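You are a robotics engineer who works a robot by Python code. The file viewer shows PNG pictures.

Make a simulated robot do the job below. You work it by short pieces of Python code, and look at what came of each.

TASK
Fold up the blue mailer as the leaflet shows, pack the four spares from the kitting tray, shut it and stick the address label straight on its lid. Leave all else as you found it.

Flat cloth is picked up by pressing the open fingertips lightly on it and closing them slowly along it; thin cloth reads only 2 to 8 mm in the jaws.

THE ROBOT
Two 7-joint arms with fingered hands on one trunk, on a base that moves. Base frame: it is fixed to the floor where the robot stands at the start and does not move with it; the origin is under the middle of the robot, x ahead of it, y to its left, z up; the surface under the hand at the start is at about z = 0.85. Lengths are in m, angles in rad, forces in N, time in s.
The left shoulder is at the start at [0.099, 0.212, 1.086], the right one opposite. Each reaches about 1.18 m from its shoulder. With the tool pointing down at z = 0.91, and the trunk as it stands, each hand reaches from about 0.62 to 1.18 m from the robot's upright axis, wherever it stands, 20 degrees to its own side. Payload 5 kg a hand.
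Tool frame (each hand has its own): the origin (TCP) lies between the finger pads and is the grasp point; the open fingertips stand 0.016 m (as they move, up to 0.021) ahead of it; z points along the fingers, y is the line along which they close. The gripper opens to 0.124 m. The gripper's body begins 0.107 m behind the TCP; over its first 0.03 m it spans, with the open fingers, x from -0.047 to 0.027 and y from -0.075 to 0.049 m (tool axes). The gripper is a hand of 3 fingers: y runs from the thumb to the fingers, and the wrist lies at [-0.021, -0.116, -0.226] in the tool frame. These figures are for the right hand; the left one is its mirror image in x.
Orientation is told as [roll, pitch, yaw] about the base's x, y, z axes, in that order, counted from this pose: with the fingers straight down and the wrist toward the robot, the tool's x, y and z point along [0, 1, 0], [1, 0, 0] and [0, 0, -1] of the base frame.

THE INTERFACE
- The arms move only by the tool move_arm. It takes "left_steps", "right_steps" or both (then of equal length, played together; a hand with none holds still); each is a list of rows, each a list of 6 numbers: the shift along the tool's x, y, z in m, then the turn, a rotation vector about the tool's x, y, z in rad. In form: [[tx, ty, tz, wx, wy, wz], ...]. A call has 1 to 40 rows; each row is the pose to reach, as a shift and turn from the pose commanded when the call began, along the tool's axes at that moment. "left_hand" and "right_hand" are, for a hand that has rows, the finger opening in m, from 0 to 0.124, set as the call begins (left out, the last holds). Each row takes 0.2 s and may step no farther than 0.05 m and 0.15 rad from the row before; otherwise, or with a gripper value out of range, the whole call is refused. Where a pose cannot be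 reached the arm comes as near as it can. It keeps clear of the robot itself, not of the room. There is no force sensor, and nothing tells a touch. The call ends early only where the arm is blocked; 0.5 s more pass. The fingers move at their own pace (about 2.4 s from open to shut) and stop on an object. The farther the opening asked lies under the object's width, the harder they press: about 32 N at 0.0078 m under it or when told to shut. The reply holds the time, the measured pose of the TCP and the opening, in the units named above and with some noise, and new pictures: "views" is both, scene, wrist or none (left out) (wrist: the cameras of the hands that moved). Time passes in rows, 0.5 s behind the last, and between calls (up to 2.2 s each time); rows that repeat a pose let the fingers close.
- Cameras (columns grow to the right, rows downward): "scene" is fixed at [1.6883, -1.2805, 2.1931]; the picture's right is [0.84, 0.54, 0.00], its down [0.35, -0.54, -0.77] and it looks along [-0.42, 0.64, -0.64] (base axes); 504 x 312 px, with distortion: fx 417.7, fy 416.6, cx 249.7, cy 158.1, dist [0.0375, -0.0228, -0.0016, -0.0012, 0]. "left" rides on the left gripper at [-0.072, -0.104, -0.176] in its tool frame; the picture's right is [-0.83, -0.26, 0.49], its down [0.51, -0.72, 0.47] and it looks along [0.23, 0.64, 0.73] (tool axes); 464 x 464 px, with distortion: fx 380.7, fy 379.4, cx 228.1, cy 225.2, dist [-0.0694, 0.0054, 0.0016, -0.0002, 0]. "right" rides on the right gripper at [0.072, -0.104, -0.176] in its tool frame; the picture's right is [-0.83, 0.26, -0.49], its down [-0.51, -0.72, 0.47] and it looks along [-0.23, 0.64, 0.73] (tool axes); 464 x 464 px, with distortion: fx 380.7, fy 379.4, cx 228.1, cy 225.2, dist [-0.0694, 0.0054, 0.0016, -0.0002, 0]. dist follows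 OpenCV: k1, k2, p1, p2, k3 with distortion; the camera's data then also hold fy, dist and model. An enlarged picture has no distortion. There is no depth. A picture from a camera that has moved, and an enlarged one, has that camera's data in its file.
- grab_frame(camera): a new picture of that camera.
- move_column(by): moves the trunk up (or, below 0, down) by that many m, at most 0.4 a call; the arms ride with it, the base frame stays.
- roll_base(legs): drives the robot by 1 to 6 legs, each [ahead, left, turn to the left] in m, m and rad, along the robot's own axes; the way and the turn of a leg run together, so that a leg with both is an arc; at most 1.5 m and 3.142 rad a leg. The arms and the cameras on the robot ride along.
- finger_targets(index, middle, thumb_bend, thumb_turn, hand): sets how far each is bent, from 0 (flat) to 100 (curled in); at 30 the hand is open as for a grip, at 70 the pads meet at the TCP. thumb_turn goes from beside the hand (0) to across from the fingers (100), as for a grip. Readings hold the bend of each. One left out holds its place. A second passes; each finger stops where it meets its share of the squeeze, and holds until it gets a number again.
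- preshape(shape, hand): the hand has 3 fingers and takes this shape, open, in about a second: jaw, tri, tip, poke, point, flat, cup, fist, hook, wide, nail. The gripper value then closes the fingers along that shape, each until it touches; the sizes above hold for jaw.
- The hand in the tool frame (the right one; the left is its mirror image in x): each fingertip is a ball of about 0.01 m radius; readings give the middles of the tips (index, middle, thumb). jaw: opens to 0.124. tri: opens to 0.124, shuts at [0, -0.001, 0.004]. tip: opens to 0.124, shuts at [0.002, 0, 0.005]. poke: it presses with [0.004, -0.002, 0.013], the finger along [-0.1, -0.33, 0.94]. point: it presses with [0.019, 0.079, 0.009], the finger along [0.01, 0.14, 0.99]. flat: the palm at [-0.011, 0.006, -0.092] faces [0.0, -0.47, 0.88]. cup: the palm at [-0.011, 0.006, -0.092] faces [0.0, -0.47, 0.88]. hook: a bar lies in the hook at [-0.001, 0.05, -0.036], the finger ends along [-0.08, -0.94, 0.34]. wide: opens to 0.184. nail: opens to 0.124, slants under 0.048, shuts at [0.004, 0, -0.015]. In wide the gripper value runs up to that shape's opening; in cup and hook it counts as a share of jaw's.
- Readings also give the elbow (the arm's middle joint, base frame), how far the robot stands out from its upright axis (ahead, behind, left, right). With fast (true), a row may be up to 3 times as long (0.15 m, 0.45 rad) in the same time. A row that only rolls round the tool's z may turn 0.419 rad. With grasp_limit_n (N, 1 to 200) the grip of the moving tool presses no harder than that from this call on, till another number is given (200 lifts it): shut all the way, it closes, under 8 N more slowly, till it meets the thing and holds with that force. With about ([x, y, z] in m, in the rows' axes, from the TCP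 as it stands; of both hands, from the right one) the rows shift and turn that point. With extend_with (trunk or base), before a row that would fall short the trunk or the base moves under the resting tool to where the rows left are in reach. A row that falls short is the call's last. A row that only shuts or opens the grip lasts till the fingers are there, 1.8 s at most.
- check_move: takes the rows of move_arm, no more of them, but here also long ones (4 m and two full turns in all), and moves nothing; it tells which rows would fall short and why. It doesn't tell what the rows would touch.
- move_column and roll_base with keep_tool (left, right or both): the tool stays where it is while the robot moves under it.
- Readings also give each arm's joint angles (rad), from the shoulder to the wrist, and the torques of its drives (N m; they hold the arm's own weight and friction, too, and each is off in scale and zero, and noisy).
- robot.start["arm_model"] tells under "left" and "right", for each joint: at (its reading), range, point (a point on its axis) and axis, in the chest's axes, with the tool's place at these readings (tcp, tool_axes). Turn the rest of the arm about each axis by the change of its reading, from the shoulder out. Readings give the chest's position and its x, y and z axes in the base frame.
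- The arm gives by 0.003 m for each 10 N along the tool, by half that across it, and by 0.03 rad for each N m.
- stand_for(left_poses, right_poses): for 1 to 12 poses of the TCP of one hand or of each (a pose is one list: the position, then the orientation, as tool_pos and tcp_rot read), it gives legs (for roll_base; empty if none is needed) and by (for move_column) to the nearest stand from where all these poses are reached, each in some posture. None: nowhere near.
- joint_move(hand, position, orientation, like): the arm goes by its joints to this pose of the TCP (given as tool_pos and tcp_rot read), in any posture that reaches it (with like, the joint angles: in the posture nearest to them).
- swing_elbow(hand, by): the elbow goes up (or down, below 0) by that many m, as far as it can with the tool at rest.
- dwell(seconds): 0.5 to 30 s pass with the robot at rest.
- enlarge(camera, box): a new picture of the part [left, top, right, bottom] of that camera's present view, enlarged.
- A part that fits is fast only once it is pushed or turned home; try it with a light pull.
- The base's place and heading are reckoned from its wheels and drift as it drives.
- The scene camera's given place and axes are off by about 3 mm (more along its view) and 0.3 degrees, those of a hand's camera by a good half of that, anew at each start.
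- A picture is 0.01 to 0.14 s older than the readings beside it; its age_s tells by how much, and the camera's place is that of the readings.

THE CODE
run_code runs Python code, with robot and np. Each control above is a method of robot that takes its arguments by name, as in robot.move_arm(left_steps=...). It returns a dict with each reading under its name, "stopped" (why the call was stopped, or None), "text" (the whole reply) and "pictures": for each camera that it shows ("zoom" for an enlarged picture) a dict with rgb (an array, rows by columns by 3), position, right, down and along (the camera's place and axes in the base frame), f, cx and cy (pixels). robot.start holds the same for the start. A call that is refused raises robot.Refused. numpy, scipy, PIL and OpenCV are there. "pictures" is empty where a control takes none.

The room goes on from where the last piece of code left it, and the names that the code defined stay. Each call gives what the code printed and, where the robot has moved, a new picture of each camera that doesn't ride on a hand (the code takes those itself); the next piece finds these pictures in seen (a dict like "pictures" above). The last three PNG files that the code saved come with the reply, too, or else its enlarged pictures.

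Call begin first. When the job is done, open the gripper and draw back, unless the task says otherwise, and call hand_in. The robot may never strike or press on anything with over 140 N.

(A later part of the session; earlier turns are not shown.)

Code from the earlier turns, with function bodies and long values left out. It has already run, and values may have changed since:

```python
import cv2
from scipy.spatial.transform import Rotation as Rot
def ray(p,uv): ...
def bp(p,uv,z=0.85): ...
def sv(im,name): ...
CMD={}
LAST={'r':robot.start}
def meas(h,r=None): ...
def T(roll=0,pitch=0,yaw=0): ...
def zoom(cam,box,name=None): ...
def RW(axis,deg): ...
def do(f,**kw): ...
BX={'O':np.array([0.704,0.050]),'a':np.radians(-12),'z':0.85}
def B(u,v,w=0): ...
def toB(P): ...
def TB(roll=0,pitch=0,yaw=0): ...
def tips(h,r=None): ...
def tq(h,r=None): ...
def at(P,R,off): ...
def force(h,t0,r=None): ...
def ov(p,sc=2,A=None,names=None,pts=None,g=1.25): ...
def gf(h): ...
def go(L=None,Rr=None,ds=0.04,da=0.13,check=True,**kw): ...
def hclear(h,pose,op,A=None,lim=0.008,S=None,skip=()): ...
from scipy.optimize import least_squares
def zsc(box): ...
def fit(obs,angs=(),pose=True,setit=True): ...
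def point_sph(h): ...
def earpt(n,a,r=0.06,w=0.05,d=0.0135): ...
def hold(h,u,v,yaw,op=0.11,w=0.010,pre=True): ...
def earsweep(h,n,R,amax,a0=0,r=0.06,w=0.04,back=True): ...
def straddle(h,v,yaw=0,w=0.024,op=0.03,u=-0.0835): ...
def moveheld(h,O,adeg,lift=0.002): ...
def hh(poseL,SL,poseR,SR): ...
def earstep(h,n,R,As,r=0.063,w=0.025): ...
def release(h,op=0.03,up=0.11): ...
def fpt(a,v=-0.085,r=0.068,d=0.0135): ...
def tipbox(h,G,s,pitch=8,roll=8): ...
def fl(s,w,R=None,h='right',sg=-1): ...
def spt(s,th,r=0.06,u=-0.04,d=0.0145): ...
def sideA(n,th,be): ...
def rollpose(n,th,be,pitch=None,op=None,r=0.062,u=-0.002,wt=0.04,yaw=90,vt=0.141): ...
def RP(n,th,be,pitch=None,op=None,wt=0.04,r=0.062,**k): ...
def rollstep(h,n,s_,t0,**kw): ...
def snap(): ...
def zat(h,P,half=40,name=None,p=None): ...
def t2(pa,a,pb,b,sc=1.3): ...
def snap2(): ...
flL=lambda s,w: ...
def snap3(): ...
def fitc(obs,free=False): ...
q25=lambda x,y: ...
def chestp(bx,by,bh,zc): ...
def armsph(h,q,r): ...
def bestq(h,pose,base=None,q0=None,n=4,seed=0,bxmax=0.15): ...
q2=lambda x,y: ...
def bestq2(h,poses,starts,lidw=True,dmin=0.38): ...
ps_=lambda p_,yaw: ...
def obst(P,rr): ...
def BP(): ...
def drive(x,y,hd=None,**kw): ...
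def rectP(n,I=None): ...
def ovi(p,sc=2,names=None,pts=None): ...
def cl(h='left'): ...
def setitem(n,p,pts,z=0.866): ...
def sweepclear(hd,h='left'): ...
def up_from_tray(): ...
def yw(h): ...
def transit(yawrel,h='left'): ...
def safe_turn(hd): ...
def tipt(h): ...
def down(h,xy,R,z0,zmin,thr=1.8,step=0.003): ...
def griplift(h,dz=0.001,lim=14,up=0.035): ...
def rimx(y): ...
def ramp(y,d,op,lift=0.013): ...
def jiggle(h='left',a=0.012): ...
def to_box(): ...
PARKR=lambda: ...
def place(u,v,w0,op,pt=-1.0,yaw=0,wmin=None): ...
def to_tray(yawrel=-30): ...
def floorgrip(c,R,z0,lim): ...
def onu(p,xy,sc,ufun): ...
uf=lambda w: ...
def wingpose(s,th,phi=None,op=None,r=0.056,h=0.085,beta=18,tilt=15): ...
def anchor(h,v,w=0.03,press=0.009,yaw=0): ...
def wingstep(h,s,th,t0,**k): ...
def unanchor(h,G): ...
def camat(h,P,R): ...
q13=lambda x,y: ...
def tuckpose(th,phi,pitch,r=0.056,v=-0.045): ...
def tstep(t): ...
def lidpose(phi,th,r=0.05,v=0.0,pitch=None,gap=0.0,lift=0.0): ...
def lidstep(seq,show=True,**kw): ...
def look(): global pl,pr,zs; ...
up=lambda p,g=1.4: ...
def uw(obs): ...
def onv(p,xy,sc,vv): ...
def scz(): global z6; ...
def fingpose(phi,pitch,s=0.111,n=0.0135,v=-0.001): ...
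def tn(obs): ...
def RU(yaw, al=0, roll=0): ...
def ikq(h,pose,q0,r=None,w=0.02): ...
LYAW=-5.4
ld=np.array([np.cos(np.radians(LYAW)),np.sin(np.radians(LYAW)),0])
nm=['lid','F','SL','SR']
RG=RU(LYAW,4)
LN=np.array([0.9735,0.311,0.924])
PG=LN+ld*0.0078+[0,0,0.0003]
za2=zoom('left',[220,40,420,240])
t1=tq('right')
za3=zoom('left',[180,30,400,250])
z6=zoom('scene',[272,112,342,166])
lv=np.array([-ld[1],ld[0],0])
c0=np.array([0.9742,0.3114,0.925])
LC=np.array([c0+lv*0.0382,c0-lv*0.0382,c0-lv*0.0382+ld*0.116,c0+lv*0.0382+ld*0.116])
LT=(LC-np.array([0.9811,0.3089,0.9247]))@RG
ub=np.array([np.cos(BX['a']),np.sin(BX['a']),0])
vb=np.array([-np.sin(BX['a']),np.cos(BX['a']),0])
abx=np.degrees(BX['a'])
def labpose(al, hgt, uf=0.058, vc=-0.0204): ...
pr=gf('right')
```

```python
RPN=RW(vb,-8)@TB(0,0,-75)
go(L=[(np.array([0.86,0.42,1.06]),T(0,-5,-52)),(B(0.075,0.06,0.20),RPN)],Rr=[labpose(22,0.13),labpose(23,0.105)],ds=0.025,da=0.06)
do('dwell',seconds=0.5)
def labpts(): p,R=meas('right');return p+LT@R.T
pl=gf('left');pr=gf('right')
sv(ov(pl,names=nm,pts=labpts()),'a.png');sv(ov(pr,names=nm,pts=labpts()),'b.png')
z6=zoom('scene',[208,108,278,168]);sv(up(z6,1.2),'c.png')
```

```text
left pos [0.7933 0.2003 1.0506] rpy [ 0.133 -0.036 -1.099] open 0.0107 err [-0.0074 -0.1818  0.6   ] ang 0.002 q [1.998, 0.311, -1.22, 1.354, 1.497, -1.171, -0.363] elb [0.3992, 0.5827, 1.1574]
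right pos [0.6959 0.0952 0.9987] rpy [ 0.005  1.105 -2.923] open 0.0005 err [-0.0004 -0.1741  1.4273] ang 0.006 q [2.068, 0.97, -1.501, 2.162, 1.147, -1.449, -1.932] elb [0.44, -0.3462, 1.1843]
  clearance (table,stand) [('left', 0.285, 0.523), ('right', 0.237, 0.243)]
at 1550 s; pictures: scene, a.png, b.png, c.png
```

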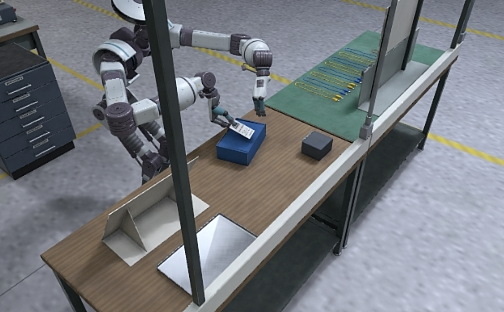

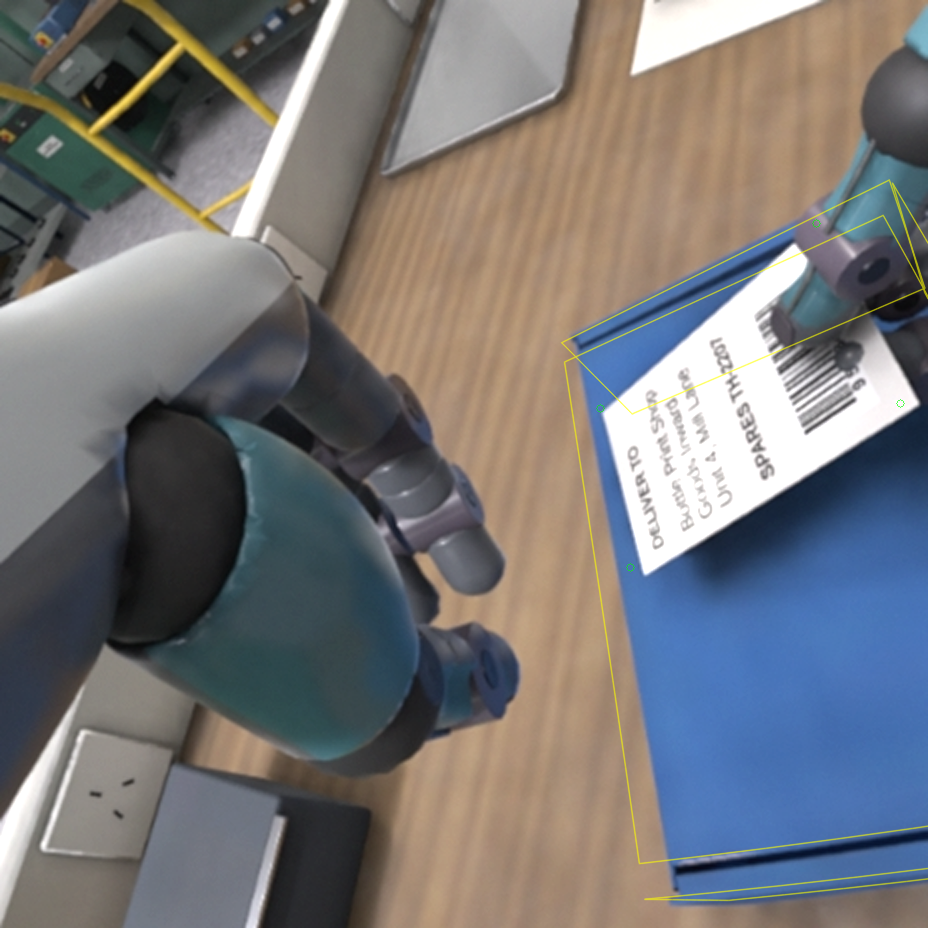

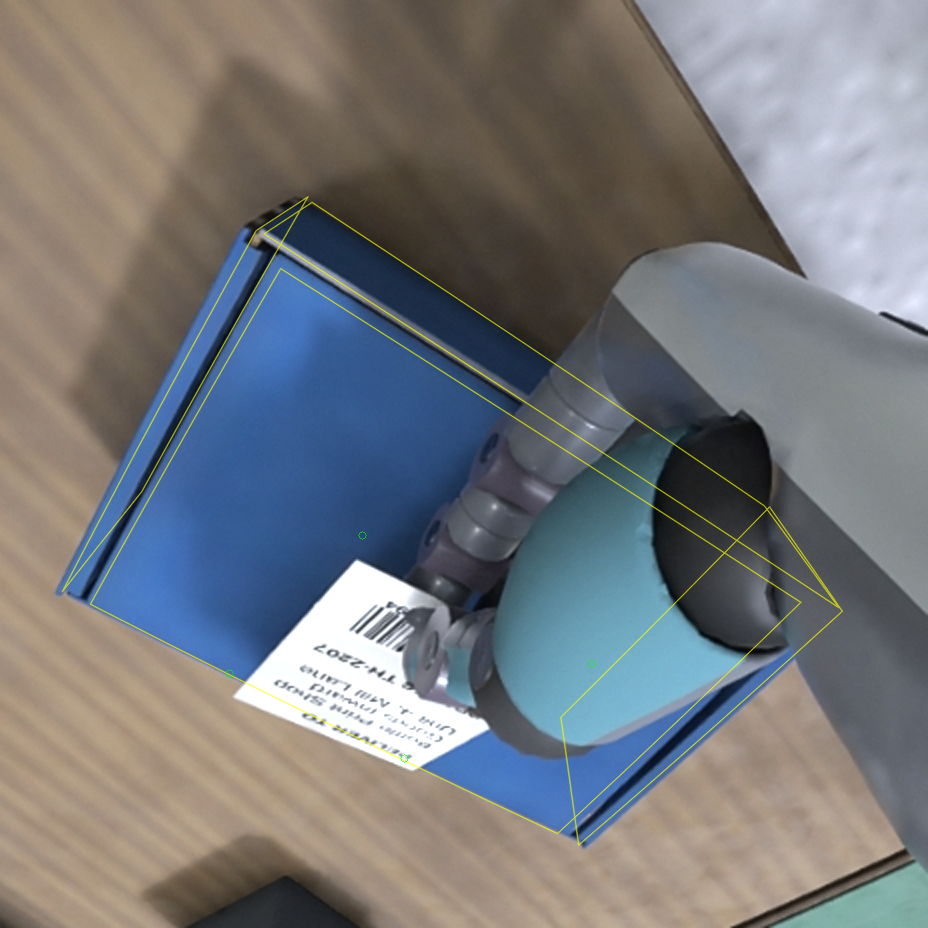

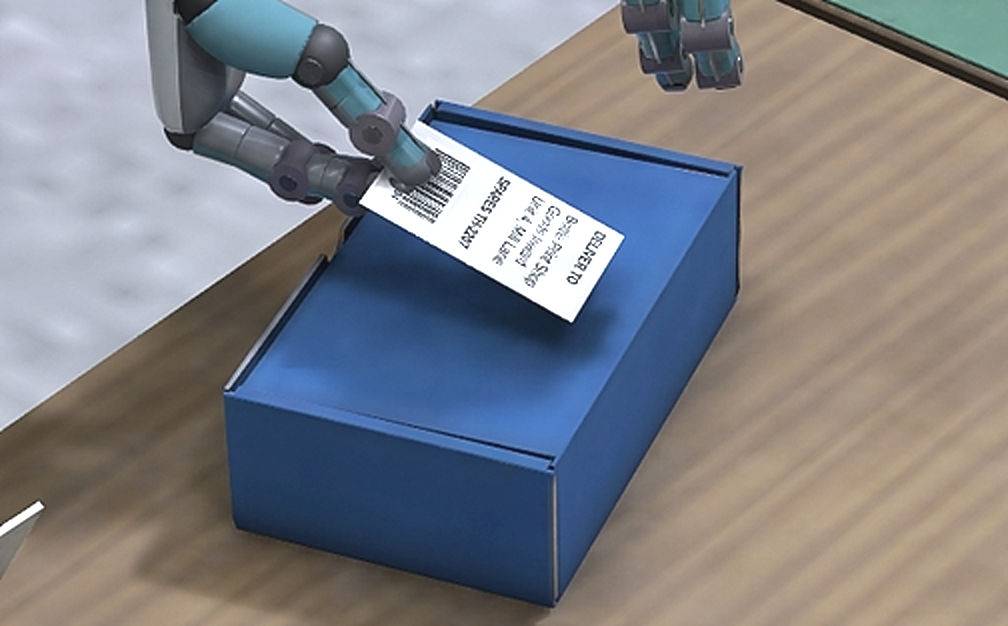

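```python
LSH=np.array([[-0.058,0.0382,0],[-0.058,-0.0382,0],[0.058,-0.0382,0],[0.058,0.0382,0]]);LI={'NL':0,'NR':1,'FR':2,'FL':3}
BC={'fr':(-0.083,-0.1285,0.0825),'br':(0.083,-0.1285,0.0825),'bl':(0.083,0.1285,0.0825),'fl':(-0.083,0.1285,0.0825),'fr0':(-0.083,-0.1295,0.001),'br0':(0.083,-0.1295,0.001),'bl0':(0.083,0.1295,0.001),'fl0':(-0.083,0.1295,0.001)}
def bundle(views,x0=(0,-0.02,0.13,0,23,0),flat=False):
    def parts(x):
        Rb=RW([0,0,1],np.degrees(x[2]));Ob=np.r_[x[:2],0.85]
        Rl=RW([0,0,1],x[8])@RW([0,1,0],x[7])@RW([1,0,0],x[6]);return Rb,Ob,LSH@Rl.T+x[3:6]
    def f(x):
        Rb,Ob,Lc=parts(x);e=[]
        for i,(p,ob_) in enumerate(views):
            c=x[9+6*i:15+6*i];Rc=Rot.from_rotvec(c[:3]).as_matrix();sc=np.linalg.norm(np.array(p['position'])-Ob)>1
            for n,xy in ob_.items():
                P=Ob+Rb@(Lc[LI[n]] if n in LI else np.array(BC[n]));o,v=ray(p,q2(*xy));v=Rc@v/np.linalg.norm(v);d=P-o-c[3:]
                e+=list((d-v*(d@v))/(0.0006 if n in LI else 0.001))
            e+=list(c[:3]/0.005)+list(c[3:]/(0.004 if sc else 0.002))
        return np.array(e)
    s=least_squares(f,np.r_[BX['O'],BX['a'],x0,np.zeros(6*len(views))],x_scale=np.r_[.01,.01,.01,.01,.01,.01,1,1,1,np.full(6*len(views),.003)])
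    x=s.x;Rb,Ob,Lc=parts(x)
    print('box',x[:2].round(4),'%.2f'%np.degrees(x[2]),'label centre',x[3:6].round(4),'roll,tilt,yaw',x[6:9].round(2),'rms %.2f max %.2f'%(np.sqrt(np.mean(s.fun**2)),np.abs(s.fun).max()))
    print(Lc.round(4));return x,Lc
x,Lc=bundle([(z6,{'fr':(224,392),'br':(552,469),'bl':(741,167),'fl':(436,100),'fr0':(236,528),'br0':(552,605),'NR':(359,203),'FR':(572,322),'FL':(625,235),'NL':(418,120)}),
 (pl,{'br':(573,338),'bl':(670,902),'FR':(604,410),'FL':(645,574),'NL':(919,403),'NR':(793,244)}),
 (pr,{'fr':(243,229),'br':(55,595),'bl':(585,848),'NR':(356,560),'FR':(234,697),'FL':(414,770)})])
```

```text
box [0.73   0.1223] 12.21 label centre [ 0.0089 -0.0168  0.1292] roll,tilt,yaw [-2.83 22.65  1.51] rms 1.81 max 10.45
[[-0.0463  0.0199  0.1497]
 [-0.0428 -0.0563  0.1532]
 [ 0.0642 -0.0535  0.1086]
 [ 0.0607  0.0227  0.1051]]
at 1550 s; pictures: none, as the robot has not moved
```

```python
def resid(x,views):
    Rb=RW([0,0,1],np.degrees(x[2]));Ob=np.r_[x[:2],0.85];Rl=RW([0,0,1],x[8])@RW([0,1,0],x[7])@RW([1,0,0],x[6]);Lc=LSH@Rl.T+x[3:6]
    for i,(p,ob_) in enumerate(views):
        c=x[9+6*i:15+6*i];Rc=Rot.from_rotvec(c[:3]).as_matrix();out={}
        for n,xy in ob_.items():
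            P=Ob+Rb@(Lc[LI[n]] if n in LI else np.array(BC[n]));o,v=ray(p,q2(*xy));v=Rc@v/np.linalg.norm(v);d=P-o-c[3:];out[n]=(Rb.T@(d-v*(d@v))*1000).round(1).tolist()
        print(np.degrees(c[:3]).round(2),(c[3:]*1000).round(1),out)
V=[(z6,{'fr':(224,392),'br':(552,469),'bl':(741,167),'fl':(436,100),'fr0':(236,528),'br0':(552,605),'NR':(359,203),'FR':(572,322),'FL':(625,235),'NL':(418,120)}),
 (pl,{'br':(573,338),'bl':(670,902),'FR':(604,410),'FL':(645,574),'NL':(919,403),'NR':(793,244)}),
 (pr,{'fr':(243,229),'br':(55,595),'bl':(585,848),'NR':(356,560),'FR':(234,697),'FL':(414,770)})]
resid(x,V)
zA=zoom('left',[270,100,464,300]);zB=zoom('right',[15,230,225,440])
sv(up(zA,1.2),'a.png');sv(up(zB,1.2),'b.png')
```

```text
[-0.1   0.01  0.15] [4.4 3.  0.6] {'fr': [0.5, 0.8, 0.6], 'br': [1.4, 0.4, -0.1], 'bl': [-0.8, -0.3, -0.1], 'fl': [-1.2, -0.7, -0.3], 'fr0': [-1.4, 0.6, 1.4], 'br0': [1.3, 0.6, 0.1], 'NR': [0.1, 0.5, 0.6], 'FR': [1.4, 0.2, -0.4], 'FL': [0.1, -0.8, -1.1], 'NL': [-1.3, -0.4, 0.2]}
[ 0.19 -0.41 -0.48] [0.  0.6 4.9] {'br': [1.1, 1.0, -0.5], 'bl': [0.5, -4.0, 0.4], 'FR': [2.4, 2.4, -0.9], 'FL': [0.8, 0.5, 0.1], 'NL': [2.9, -0.2, 0.1], 'NR': [-6.8, -1.6, 1.2]}
[-0.09  0.28 -0.48] [-1.1 -1.4 -2.9] {'fr': [-1.4, 1.2, -0.6], 'br': [-0.3, 0.9, -0.4], 'bl': [0.3, -0.4, -0.1], 'NR': [0.1, -0.1, 0.0], 'FR': [0.4, -0.4, 0.3], 'FL': [-0.1, -0.2, -0.2]}
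at 1550 s; pictures: a.png, b.png
```

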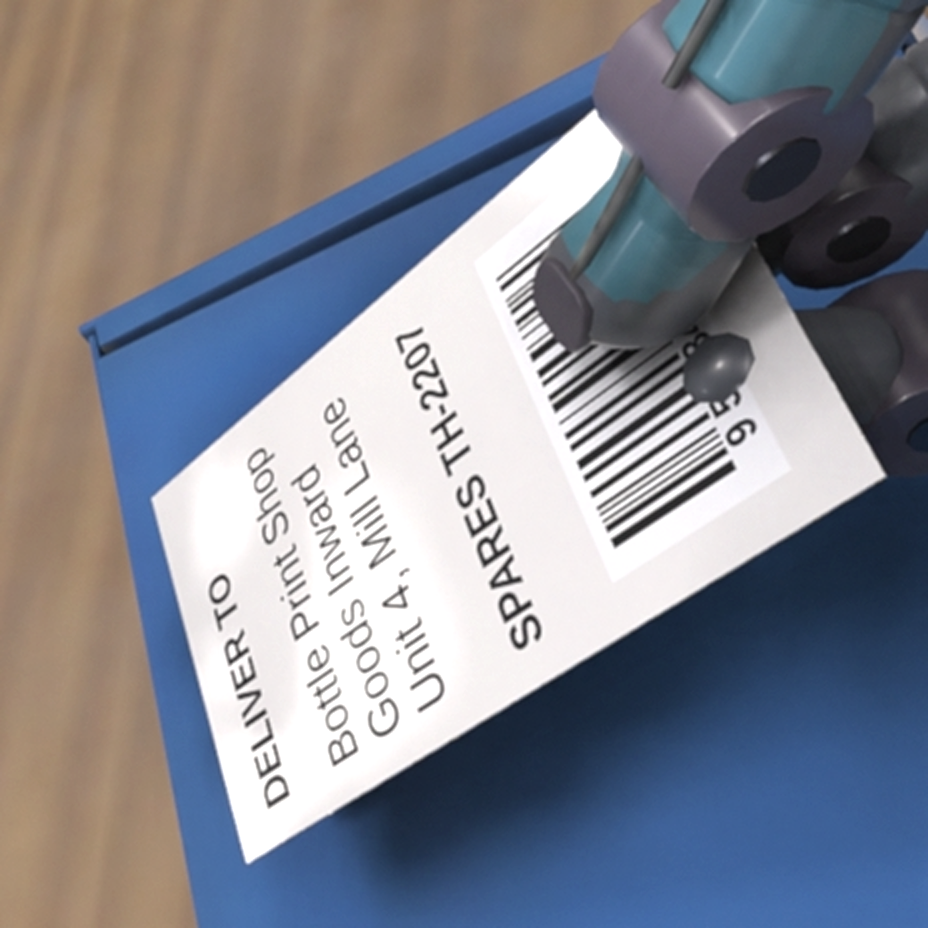

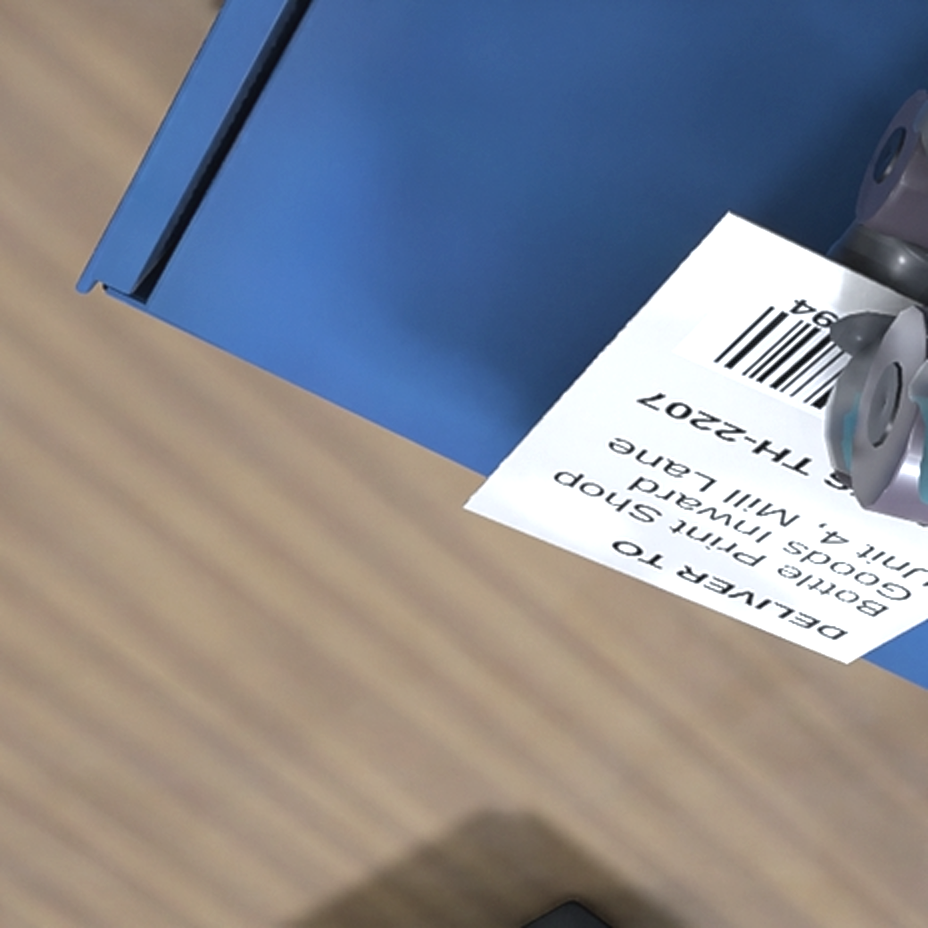

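```python
V=[(z6,{'fr':(224,392),'br':(552,469),'bl':(741,167),'fl':(436,100),'fr0':(236,528),'br0':(552,605),'NR':(359,203),'FR':(572,322),'FL':(625,235),'NL':(418,120)}),
 (pl,{'br':(573,338),'bl':(670,902),'FR':(604,410),'FL':(645,574),'NL':(919,403)}),
 (pr,{'fr':(243,229),'br':(55,595),'bl':(585,848),'NR':(356,560),'FR':(234,697),'FL':(414,770)})]
x,Lc=bundle(V);resid(x,V)
V2=[V[0],(zA,{'br':(80,327),'FR':(151,498),'FL':(247,864),'NL':(886,476)}),(zB,{'br':(77,291),'NR':(728,212),'FR':(464,508),'FL':(847,663)}),V[1],V[2]]
x,Lc=bundle(V2);resid(x,V2)
```

```text
box [0.7285 0.1236] 12.26 label centre [ 0.0085 -0.0168  0.1298] roll,tilt,yaw [-2.17 22.41  1.18] rms 0.80 max 1.85
[[-0.0464  0.0203  0.1506]
 [-0.0438 -0.056   0.1533]
 [ 0.0635 -0.0538  0.109 ]
 [ 0.0608  0.0225  0.1063]]
[-0.05 -0.01  0.18] [3.7 2.4 1.4] {'fr': [0.9, 0.8, 0.4], 'br': [1.7, 0.3, -0.4], 'bl': [-0.6, -0.6, -0.5], 'fl': [-0.9, -0.9, -0.7], 'fr0': [-1.1, 0.5, 1.2], 'br0': [1.5, 0.5, -0.1], 'NR': [-0.3, 0.4, 0.6], 'FR': [0.9, 0.0, -0.4], 'FL': [0.1, -0.5, -0.7], 'NL': [-1.1, -0.1, 0.6]}
[ 0.05 -0.26 -0.13] [ 2.1 -0.2 -0.4] {'br': [-0.7, -0.6, 0.3], 'bl': [0.6, -1.6, 0.3], 'FR': [0.4, 0.8, -0.4], 'FL': [0.4, -0.0, 0.2], 'NL': [-0.6, -0.0, 0.0]}
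[ 0.01  0.24 -0.52] [-3.  -0.4 -2.9] {'fr': [-1.1, 1.1, -0.5], 'br': [-0.2, 1.0, -0.3], 'bl': [0.0, -0.5, -0.4], 'NR': [-0.5, 0.2, -0.2], 'FR': [0.2, -0.6, 0.1], 'FL': [0.4, -0.2, 0.3]}
box [0.7289 0.124 ] 12.37 label centre [ 0.0083 -0.0166  0.1297] roll,tilt,yaw [-2.37 22.5   1.27] rms 0.73 max 2.02
[[-0.0467  0.0204  0.1504]
 [-0.0438 -0.0559  0.1534]
 [ 0.0634 -0.0536  0.109 ]
 [ 0.0605  0.0227  0.106 ]]
[-0.02 -0.06  0.23] [4.1 3.  1.5] {'fr': [1.0, 0.8, 0.4], 'br': [1.8, 0.4, -0.4], 'bl': [-0.7, -0.7, -0.6], 'fl': [-1.1, -1.0, -0.7], 'fr0': [-1.1, 0.5, 1.1], 'br0': [1.6, 0.5, -0.1], 'NR': [-0.2, 0.5, 0.7], 'FR': [1.0, 0.1, -0.3], 'FL': [-0.0, -0.6, -0.8], 'NL': [-1.3, -0.1, 0.6]}
[ 0.12 -0.12 -0.01] [ 2.  -0.1  0.5] {'br': [-0.6, 0.1, -0.4], 'FR': [-0.0, 0.2, -0.2], 'FL': [0.5, -0.2, 0.3], 'NL': [-0.1, -0.1, 0.1]}
[-0.07  0.26 -0.18] [-2.5 -0.8 -2.2] {'br': [-0.3, 0.5, -0.3], 'NR': [-0.3, 0.3, -0.1], 'FR': [0.0, -0.5, -0.1], 'FL': [0.1, -0.1, 0.1]}
[ 0.07 -0.26 -0.03] [ 2.   0.2 -0.4] {'br': [-0.5, -0.7, 0.5], 'bl': [0.7, -1.8, 0.4], 'FR': [0.5, 0.8, -0.4], 'FL': [0.2, 0.1, 0.0], 'NL': [-0.6, -0.1, 0.1]}
[-0.02  0.24 -0.41] [-2.5 -0.  -2.9] {'fr': [-1.0, 0.9, -0.4], 'br': [-0.1, 0.9, -0.2], 'bl': [0.2, -0.6, -0.3], 'NR': [-0.3, 0.2, -0.2], 'FR': [0.2, -0.4, 0.2], 'FL': [0.2, -0.1, 0.1]}
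at 1550 s; pictures: none, as the robot has not moved
```

```python
def setbox(x):
    global ub,vb,abx
    BX['O']=x[:2].copy();BX['a']=float(x[2]);ub=np.array([np.cos(x[2]),np.sin(x[2]),0]);vb=np.array([-np.sin(x[2]),np.cos(x[2]),0]);abx=np.degrees(x[2])
setbox(x)
LT=(np.array([B(*c) for c in Lc])-CMD['right'][0])@CMD['right'][1];print(LT.round(4))
for al in(21,22,23,24):print(al,toB(labpose(al,0.082)[0]).round(3),hclear('right',labpose(al,0.082),0.0,{'lid':92},0.012),'|',hclear('right',labpose(al,0.082),0.008,{'lid':92},0.004))
go(Rr=[labpose(23,0.092)],ds=0.004,da=0.02);do('dwell',seconds=0.5)
def views3():
    global pl,pr,z6
    pl=gf('left');pr=gf('right')
    sv(ov(pl,names=[],pts=labpts()),'a.png');sv(ov(pr,names=[],pts=labpts()),'b.png')
    z6=zoom('scene',[208,108,278,168]);sv(up(z6,1.2),'c.png')
views3()
```

```text
[[-0.0412  0.001  -0.009 ]
 [ 0.0351 -0.003  -0.0075]
 [ 0.0323 -0.0121  0.1081]
 [-0.044  -0.0081  0.1066]]
21 [-0.043 -0.024  0.119] idx2/F:1 mid2/F:2 idx2/lid:3 mid2/lid:4 idx2/tuck:5 mid2/tuck:5 idx1/F:6 mid1/F:6 | idx2/F:-2 mid2/F:-1 idx2/lid:-0 mid2/lid:1 idx2/tuck:3 mid2/tuck:3
22 [-0.043 -0.024  0.121] idx2/F:4 mid2/F:5 idx2/lid:5 mid2/lid:6 idx2/tuck:7 idx1/F:8 mid1/F:8 mid2/tuck:8 | idx2/F:1 mid2/F:2 idx2/lid:2 mid2/lid:3
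23 [-0.042 -0.024  0.123] idx2/F:6 mid2/F:7 idx2/lid:7 mid2/lid:8 idx2/tuck:9 idx1/F:10 mid1/F:10 mid2/tuck:10 | idx2/F:3
24 [-0.041 -0.024  0.124] idx2/F:9 idx2/lid:9 mid2/F:10 mid2/lid:10 idx1/F:12 idx2/tuck:12 mid1/F:12 | 
right pos [0.6929 0.0919 0.9825] rpy [-0.081  1.086 -3.04 ] open 0.0005 err [ 0.052  -0.0369 -0.0126] ang 0.002 q [2.04, 0.983, -1.497, 2.164, 1.147, -1.424, -1.89] elb [0.4337, -0.3492, 1.1752]
  clearance (table,stand) [('right', 0.225, 0.241)]
at 1552 s; pictures: scene, a.png, b.png, c.png
```

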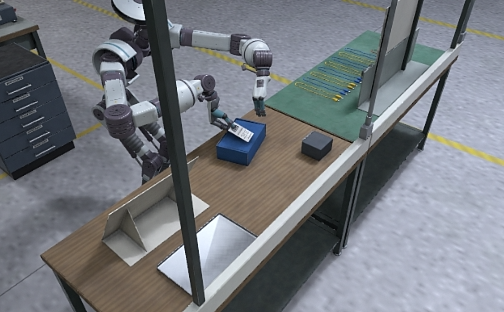

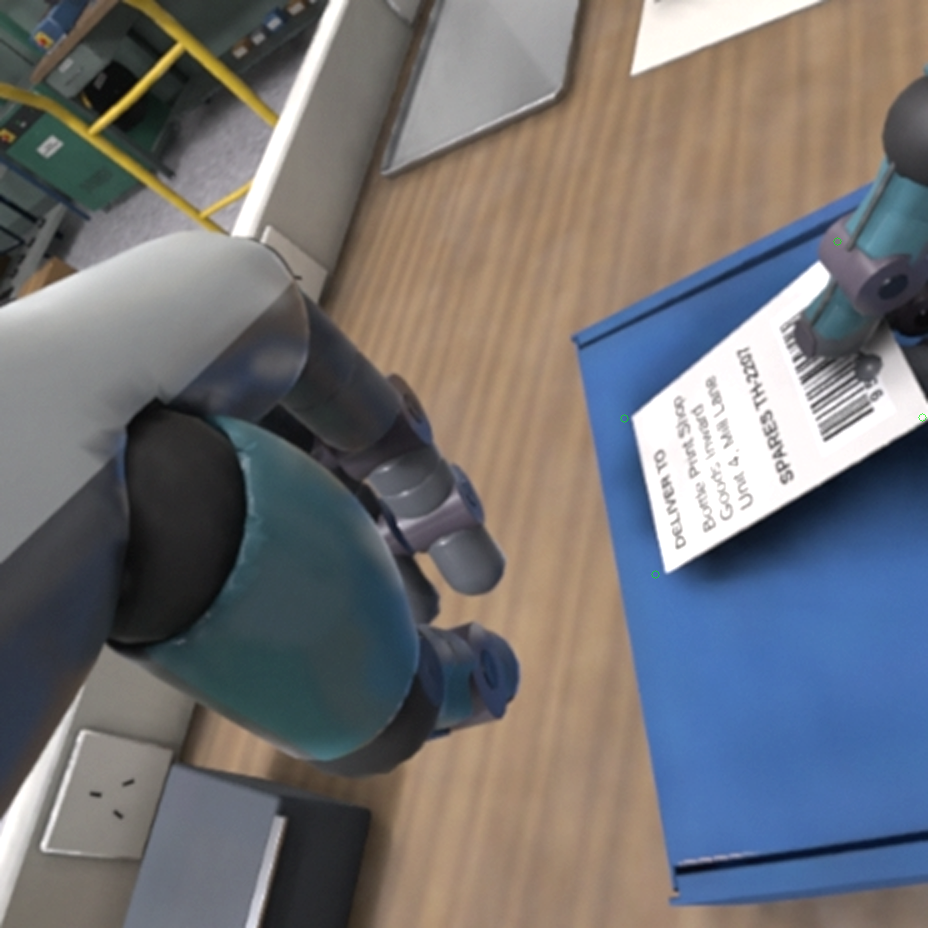

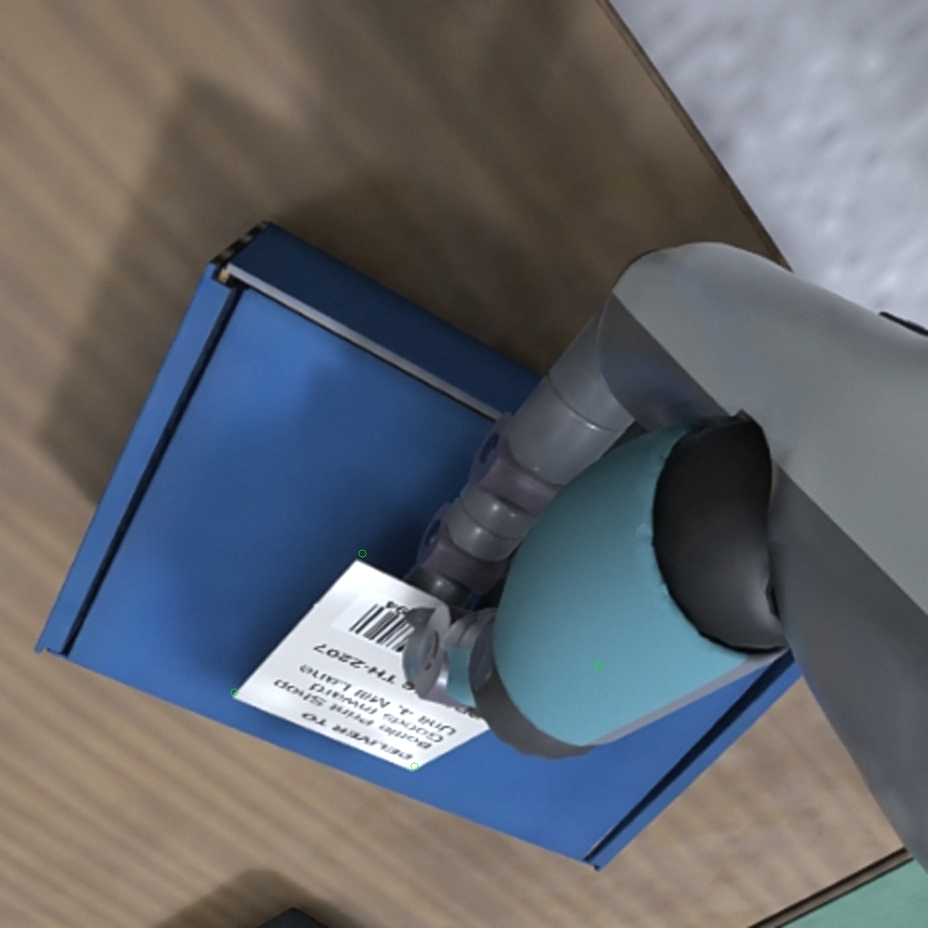

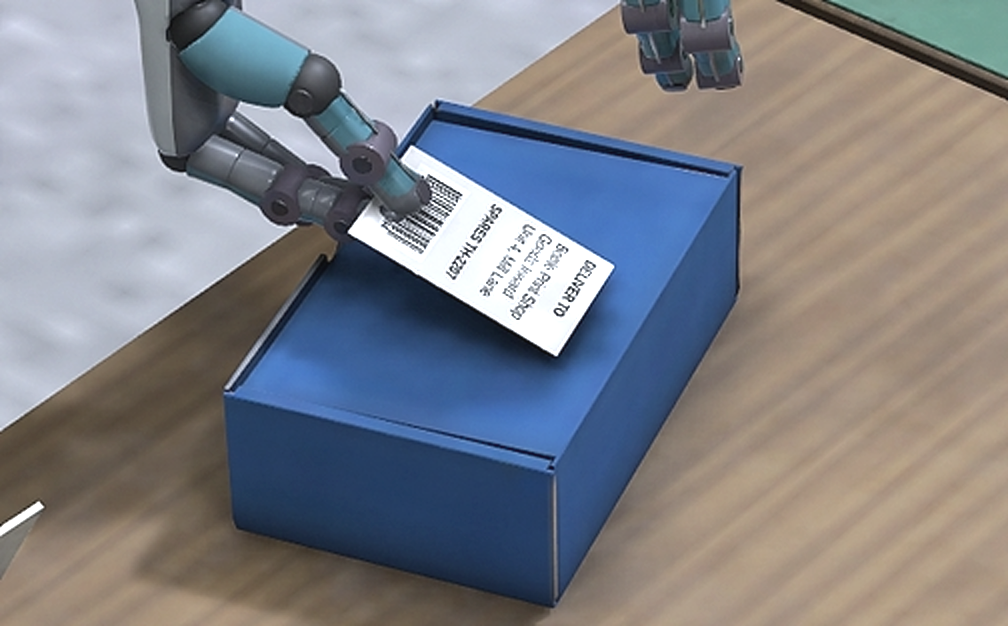

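```python
V=[(z6,{'fr':(224,392),'br':(552,469),'bl':(741,167),'fl':(436,100),'fr0':(236,528),'br0':(552,605),'NR':(347,233),'FR':(557,356),'FL':(614,265),'NL':(411,146)}),
 (pl,{'br':(572,337),'bl':(670,903),'FR':(632,417),'FL':(666,572)}),
 (pr,{'fr':(208,264),'br':(34,649),'bl':(598,869),'NR':(356,560),'FR':(234,697),'FL':(414,770)})]
x,Lc=bundle(V,(0,-0.02,0.115,0,23,0));resid(x,V)
# far edge against the back edge, left camera alone
be=[toB(bp(pl,q2(*a),0.933)) for a in[(581,360),(668,865)]];fe=[toB(bp(pl,q2(*a),0.85+z)) for a,z in[((632,417),Lc[2,2]),((666,572),Lc[3,2])]]
an=lambda a,b:np.degrees(np.arctan2(-(b[0]-a[0]),b[1]-a[1]))
print(np.round(be,4),an(*be),np.round(fe,4),an(*fe))
```

```text
box [0.7277 0.1233] 12.26 label centre [ 0.0043 -0.0204  0.1139] roll,tilt,yaw [ 0.26 23.1   0.27] rms 0.76 max 1.92
[[-0.0491  0.0175  0.1368]
 [-0.0489 -0.0589  0.1365]
 [ 0.0578 -0.0584  0.091 ]
 [ 0.0576  0.018   0.0913]]
[-0.05 -0.    0.2 ] [3.8 2.  1.9] {'fr': [0.8, 0.6, 0.3], 'br': [1.4, 0.1, -0.5], 'bl': [-0.8, -0.8, -0.7], 'fl': [-1.0, -1.1, -0.9], 'fr0': [-1.2, 0.4, 1.1], 'br0': [1.3, 0.3, -0.2], 'NR': [-0.1, 0.3, 0.5], 'FR': [0.8, 0.1, -0.3], 'FL': [0.5, -0.2, -0.4], 'NL': [-1.2, -0.0, 0.7]}
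[ 0.04 -0.16 -0.23] [ 2.1 -0.5 -1.1] {'br': [-0.5, -0.3, 0.1], 'bl': [0.6, -1.5, 0.3], 'FR': [-0.1, 0.1, -0.1], 'FL': [0.2, 0.4, -0.1]}
[ 0.13  0.09 -0.39] [-3.1  0.  -2.7] {'fr': [-1.3, 1.3, -0.6], 'br': [0.4, 1.3, 0.2], 'bl': [0.5, -0.4, 0.1], 'NR': [-0.5, -0.1, -0.3], 'FR': [0.2, -0.5, 0.1], 'FL': [0.1, -0.2, 0.1]}
[[ 0.0777 -0.1101  0.083 ]
 [ 0.0772  0.1192  0.083 ]] 0.12478954759675948 [[ 0.0548 -0.0583  0.091 ]
 [ 0.0542  0.018   0.0913]] 0.49155043018590594
at 1552 s; pictures: none, as the robot has not moved
```

```python
setbox(x);LT=(np.array([B(*c) for c in Lc])-CMD['right'][0])@CMD['right'][1]
def farpx():
    z=zoom('right',[100,300,230,400]);g=np.asarray(z['rgb']).astype(float);m=(g[...,0]>150)&(g[...,2]>170)&(np.abs(g[...,0]-g[...,2])<40)
    n,lab,st,_=cv2.connectedComponentsWithStats(m.astype(np.uint8));k=1+np.argmax(st[1:,4]);ys,xs=np.nonzero(lab==k)
    i=np.argmin(xs-0.2*ys);j=np.argmax(ys+0.1*xs);return (xs[i],ys[i]),(xs[j],ys[j]),z
print(farpx()[:2])
for hgt in(0.087,0.084,0.082,0.0805):
    go(Rr=[labpose(23,hgt,uf=0.0585)],ds=0.002,da=0.02,quiet=True)
    a,b,z=farpx();print(hgt,a,b,((meas('right')[0]-CMD['right'][0])*1000).round(1))
views3()
```

```text
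((np.int64(63), np.int64(225)), (np.int64(380), np.int64(353)))
0.087 (np.int64(58), np.int64(226)) (np.int64(377), np.int64(351)) [-0.2 -0.7  0.3]
0.084 (np.int64(57), np.int64(225)) (np.int64(377), np.int64(351)) [ 0.5 -0.7  1.2]
0.082 (np.int64(57), np.int64(228)) (np.int64(377), np.int64(353)) [ 0.4 -1.   0. ]
0.0805 (np.int64(55), np.int64(234)) (np.int64(376), np.int64(360)) [-0.1 -1.7  0.4]
at 1554 s; pictures: scene, a.png, b.png, c.png
```

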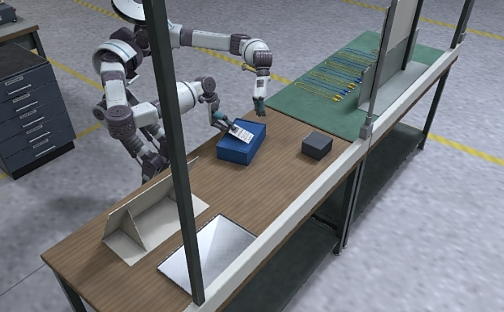

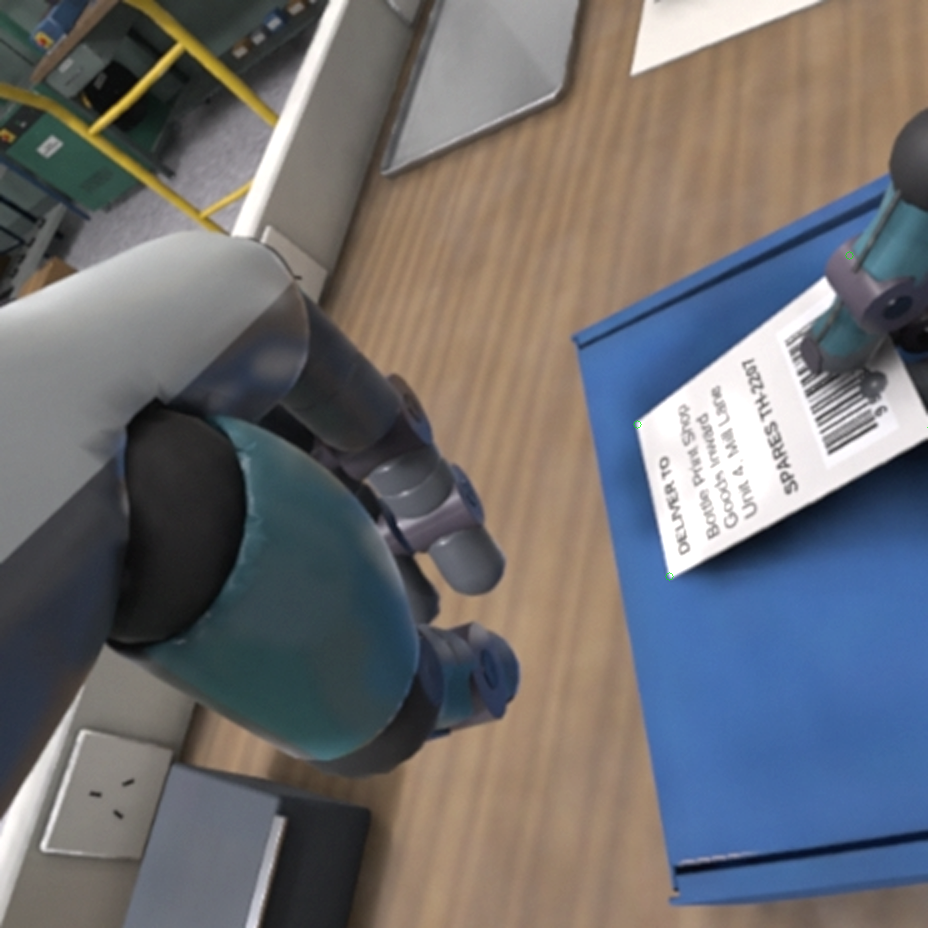

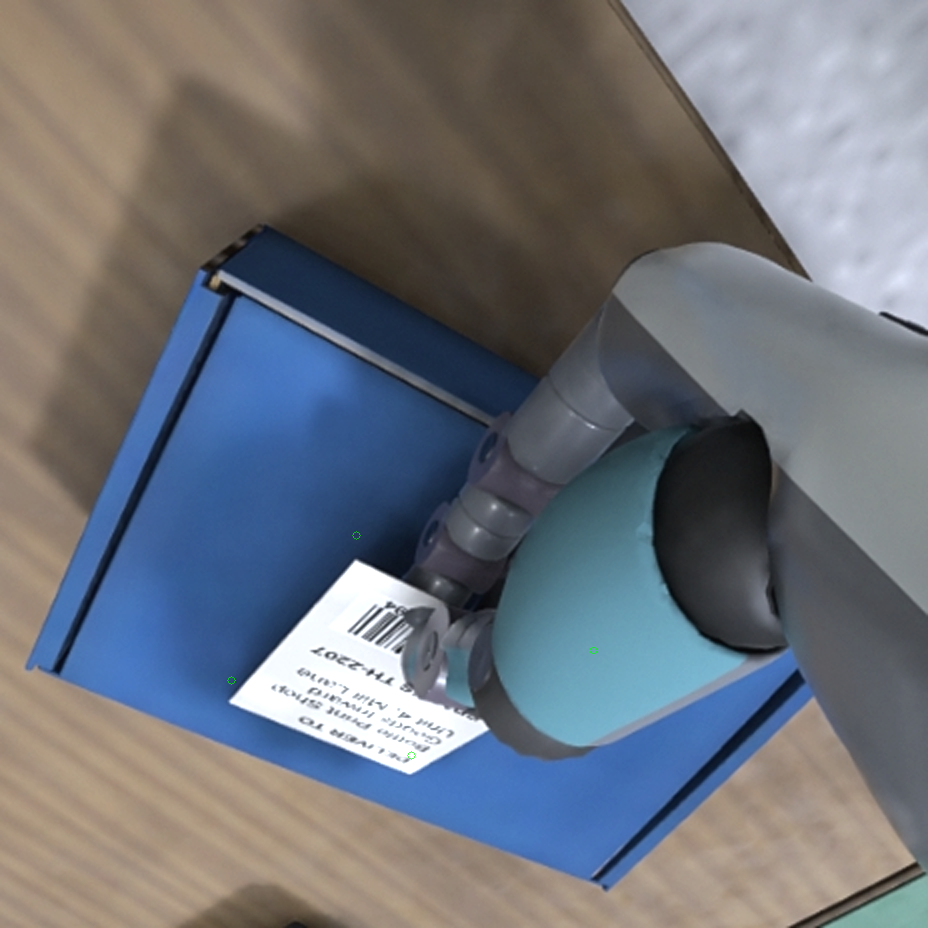

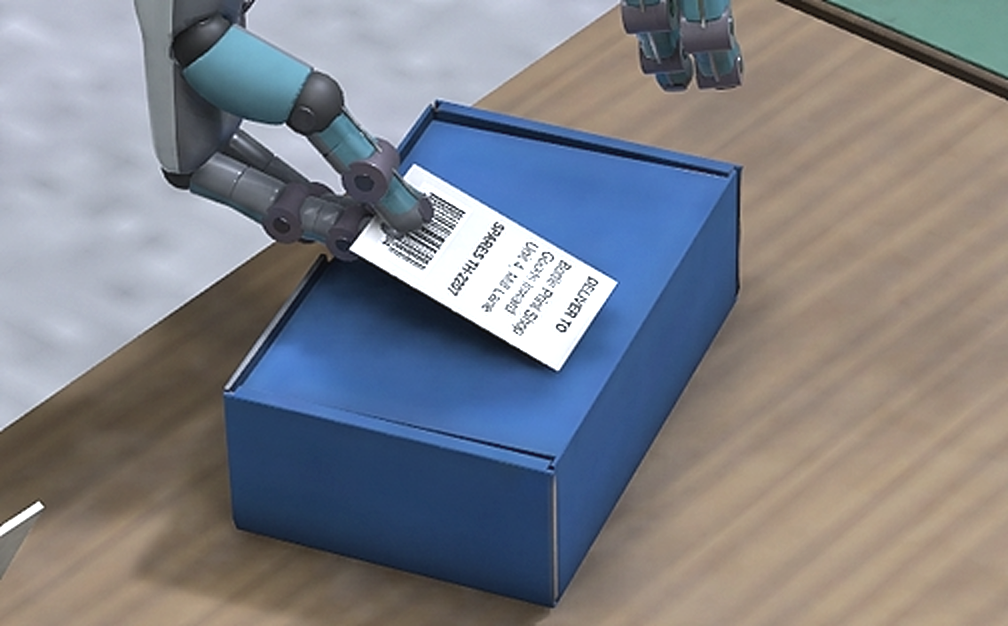

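```python
be=[toB(bp(pl,q2(*a),0.933)) for a in[(581,360),(668,865)]];fe=[toB(bp(pl,q2(*a),0.9325)) for a in[(637,423),(671,577)]]
print(np.round(be,4),an(*be),np.round(fe,4),an(*fe))
TL=tipt('left');print(TL.round(4))
RPN=RW(vb,-8)@TB(0,0,-73)
PINT=(TL[0]+TL[2])/2
def pinpose(u,v,w): return at(B(u,v,w),RPN,PINT)
P=pinpose(0.049,-0.021,0.12);print([toB(P[0]+P[1]@t).round(4) for t in TL])
go(L=[pinpose(0.055,-0.01,0.16),pinpose(0.049,-0.021,0.115)],ds=0.015,da=0.06)
print([toB(t).round(4) for t in tips('left')])
views3()
zB=zoom('right',[90,250,270,430]);sv(up(zB,1.2),'b.png')
```

```text
[[ 0.0792 -0.1095  0.083 ]
 [ 0.0783  0.1197  0.083 ]] 0.23936769964457863 [[ 0.0576 -0.0599  0.0825]
 [ 0.057   0.0172  0.0825]] 0.44657247875641753
[[-0.0084  0.0158  0.0055]
 [ 0.016   0.0153  0.0046]
 [ 0.0005 -0.0159  0.0047]]
[array([ 0.0494, -0.0375,  0.1197]), array([ 0.0723, -0.0298,  0.1238]), array([ 0.0486, -0.0045,  0.1203])]
left pos [0.7832 0.1134 0.9696] rpy [ 0.134 -0.047 -1.062] open 0.0107 err [ 0.4524 -1.5514 -0.9781] ang 0.006 q [1.932, 0.218, -1.307, 1.381, 1.351, -1.054, -0.201] elb [0.4163, 0.5408, 1.1186]
  clearance (table,stand) [('left', 0.234, 0.426)]
[array([ 0.0496, -0.0391,  0.1138]), array([ 0.0724, -0.0315,  0.1179]), array([ 0.0487, -0.0062,  0.1143])]
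at 1557 s; pictures: scene, a.png, c.png, b.png
```

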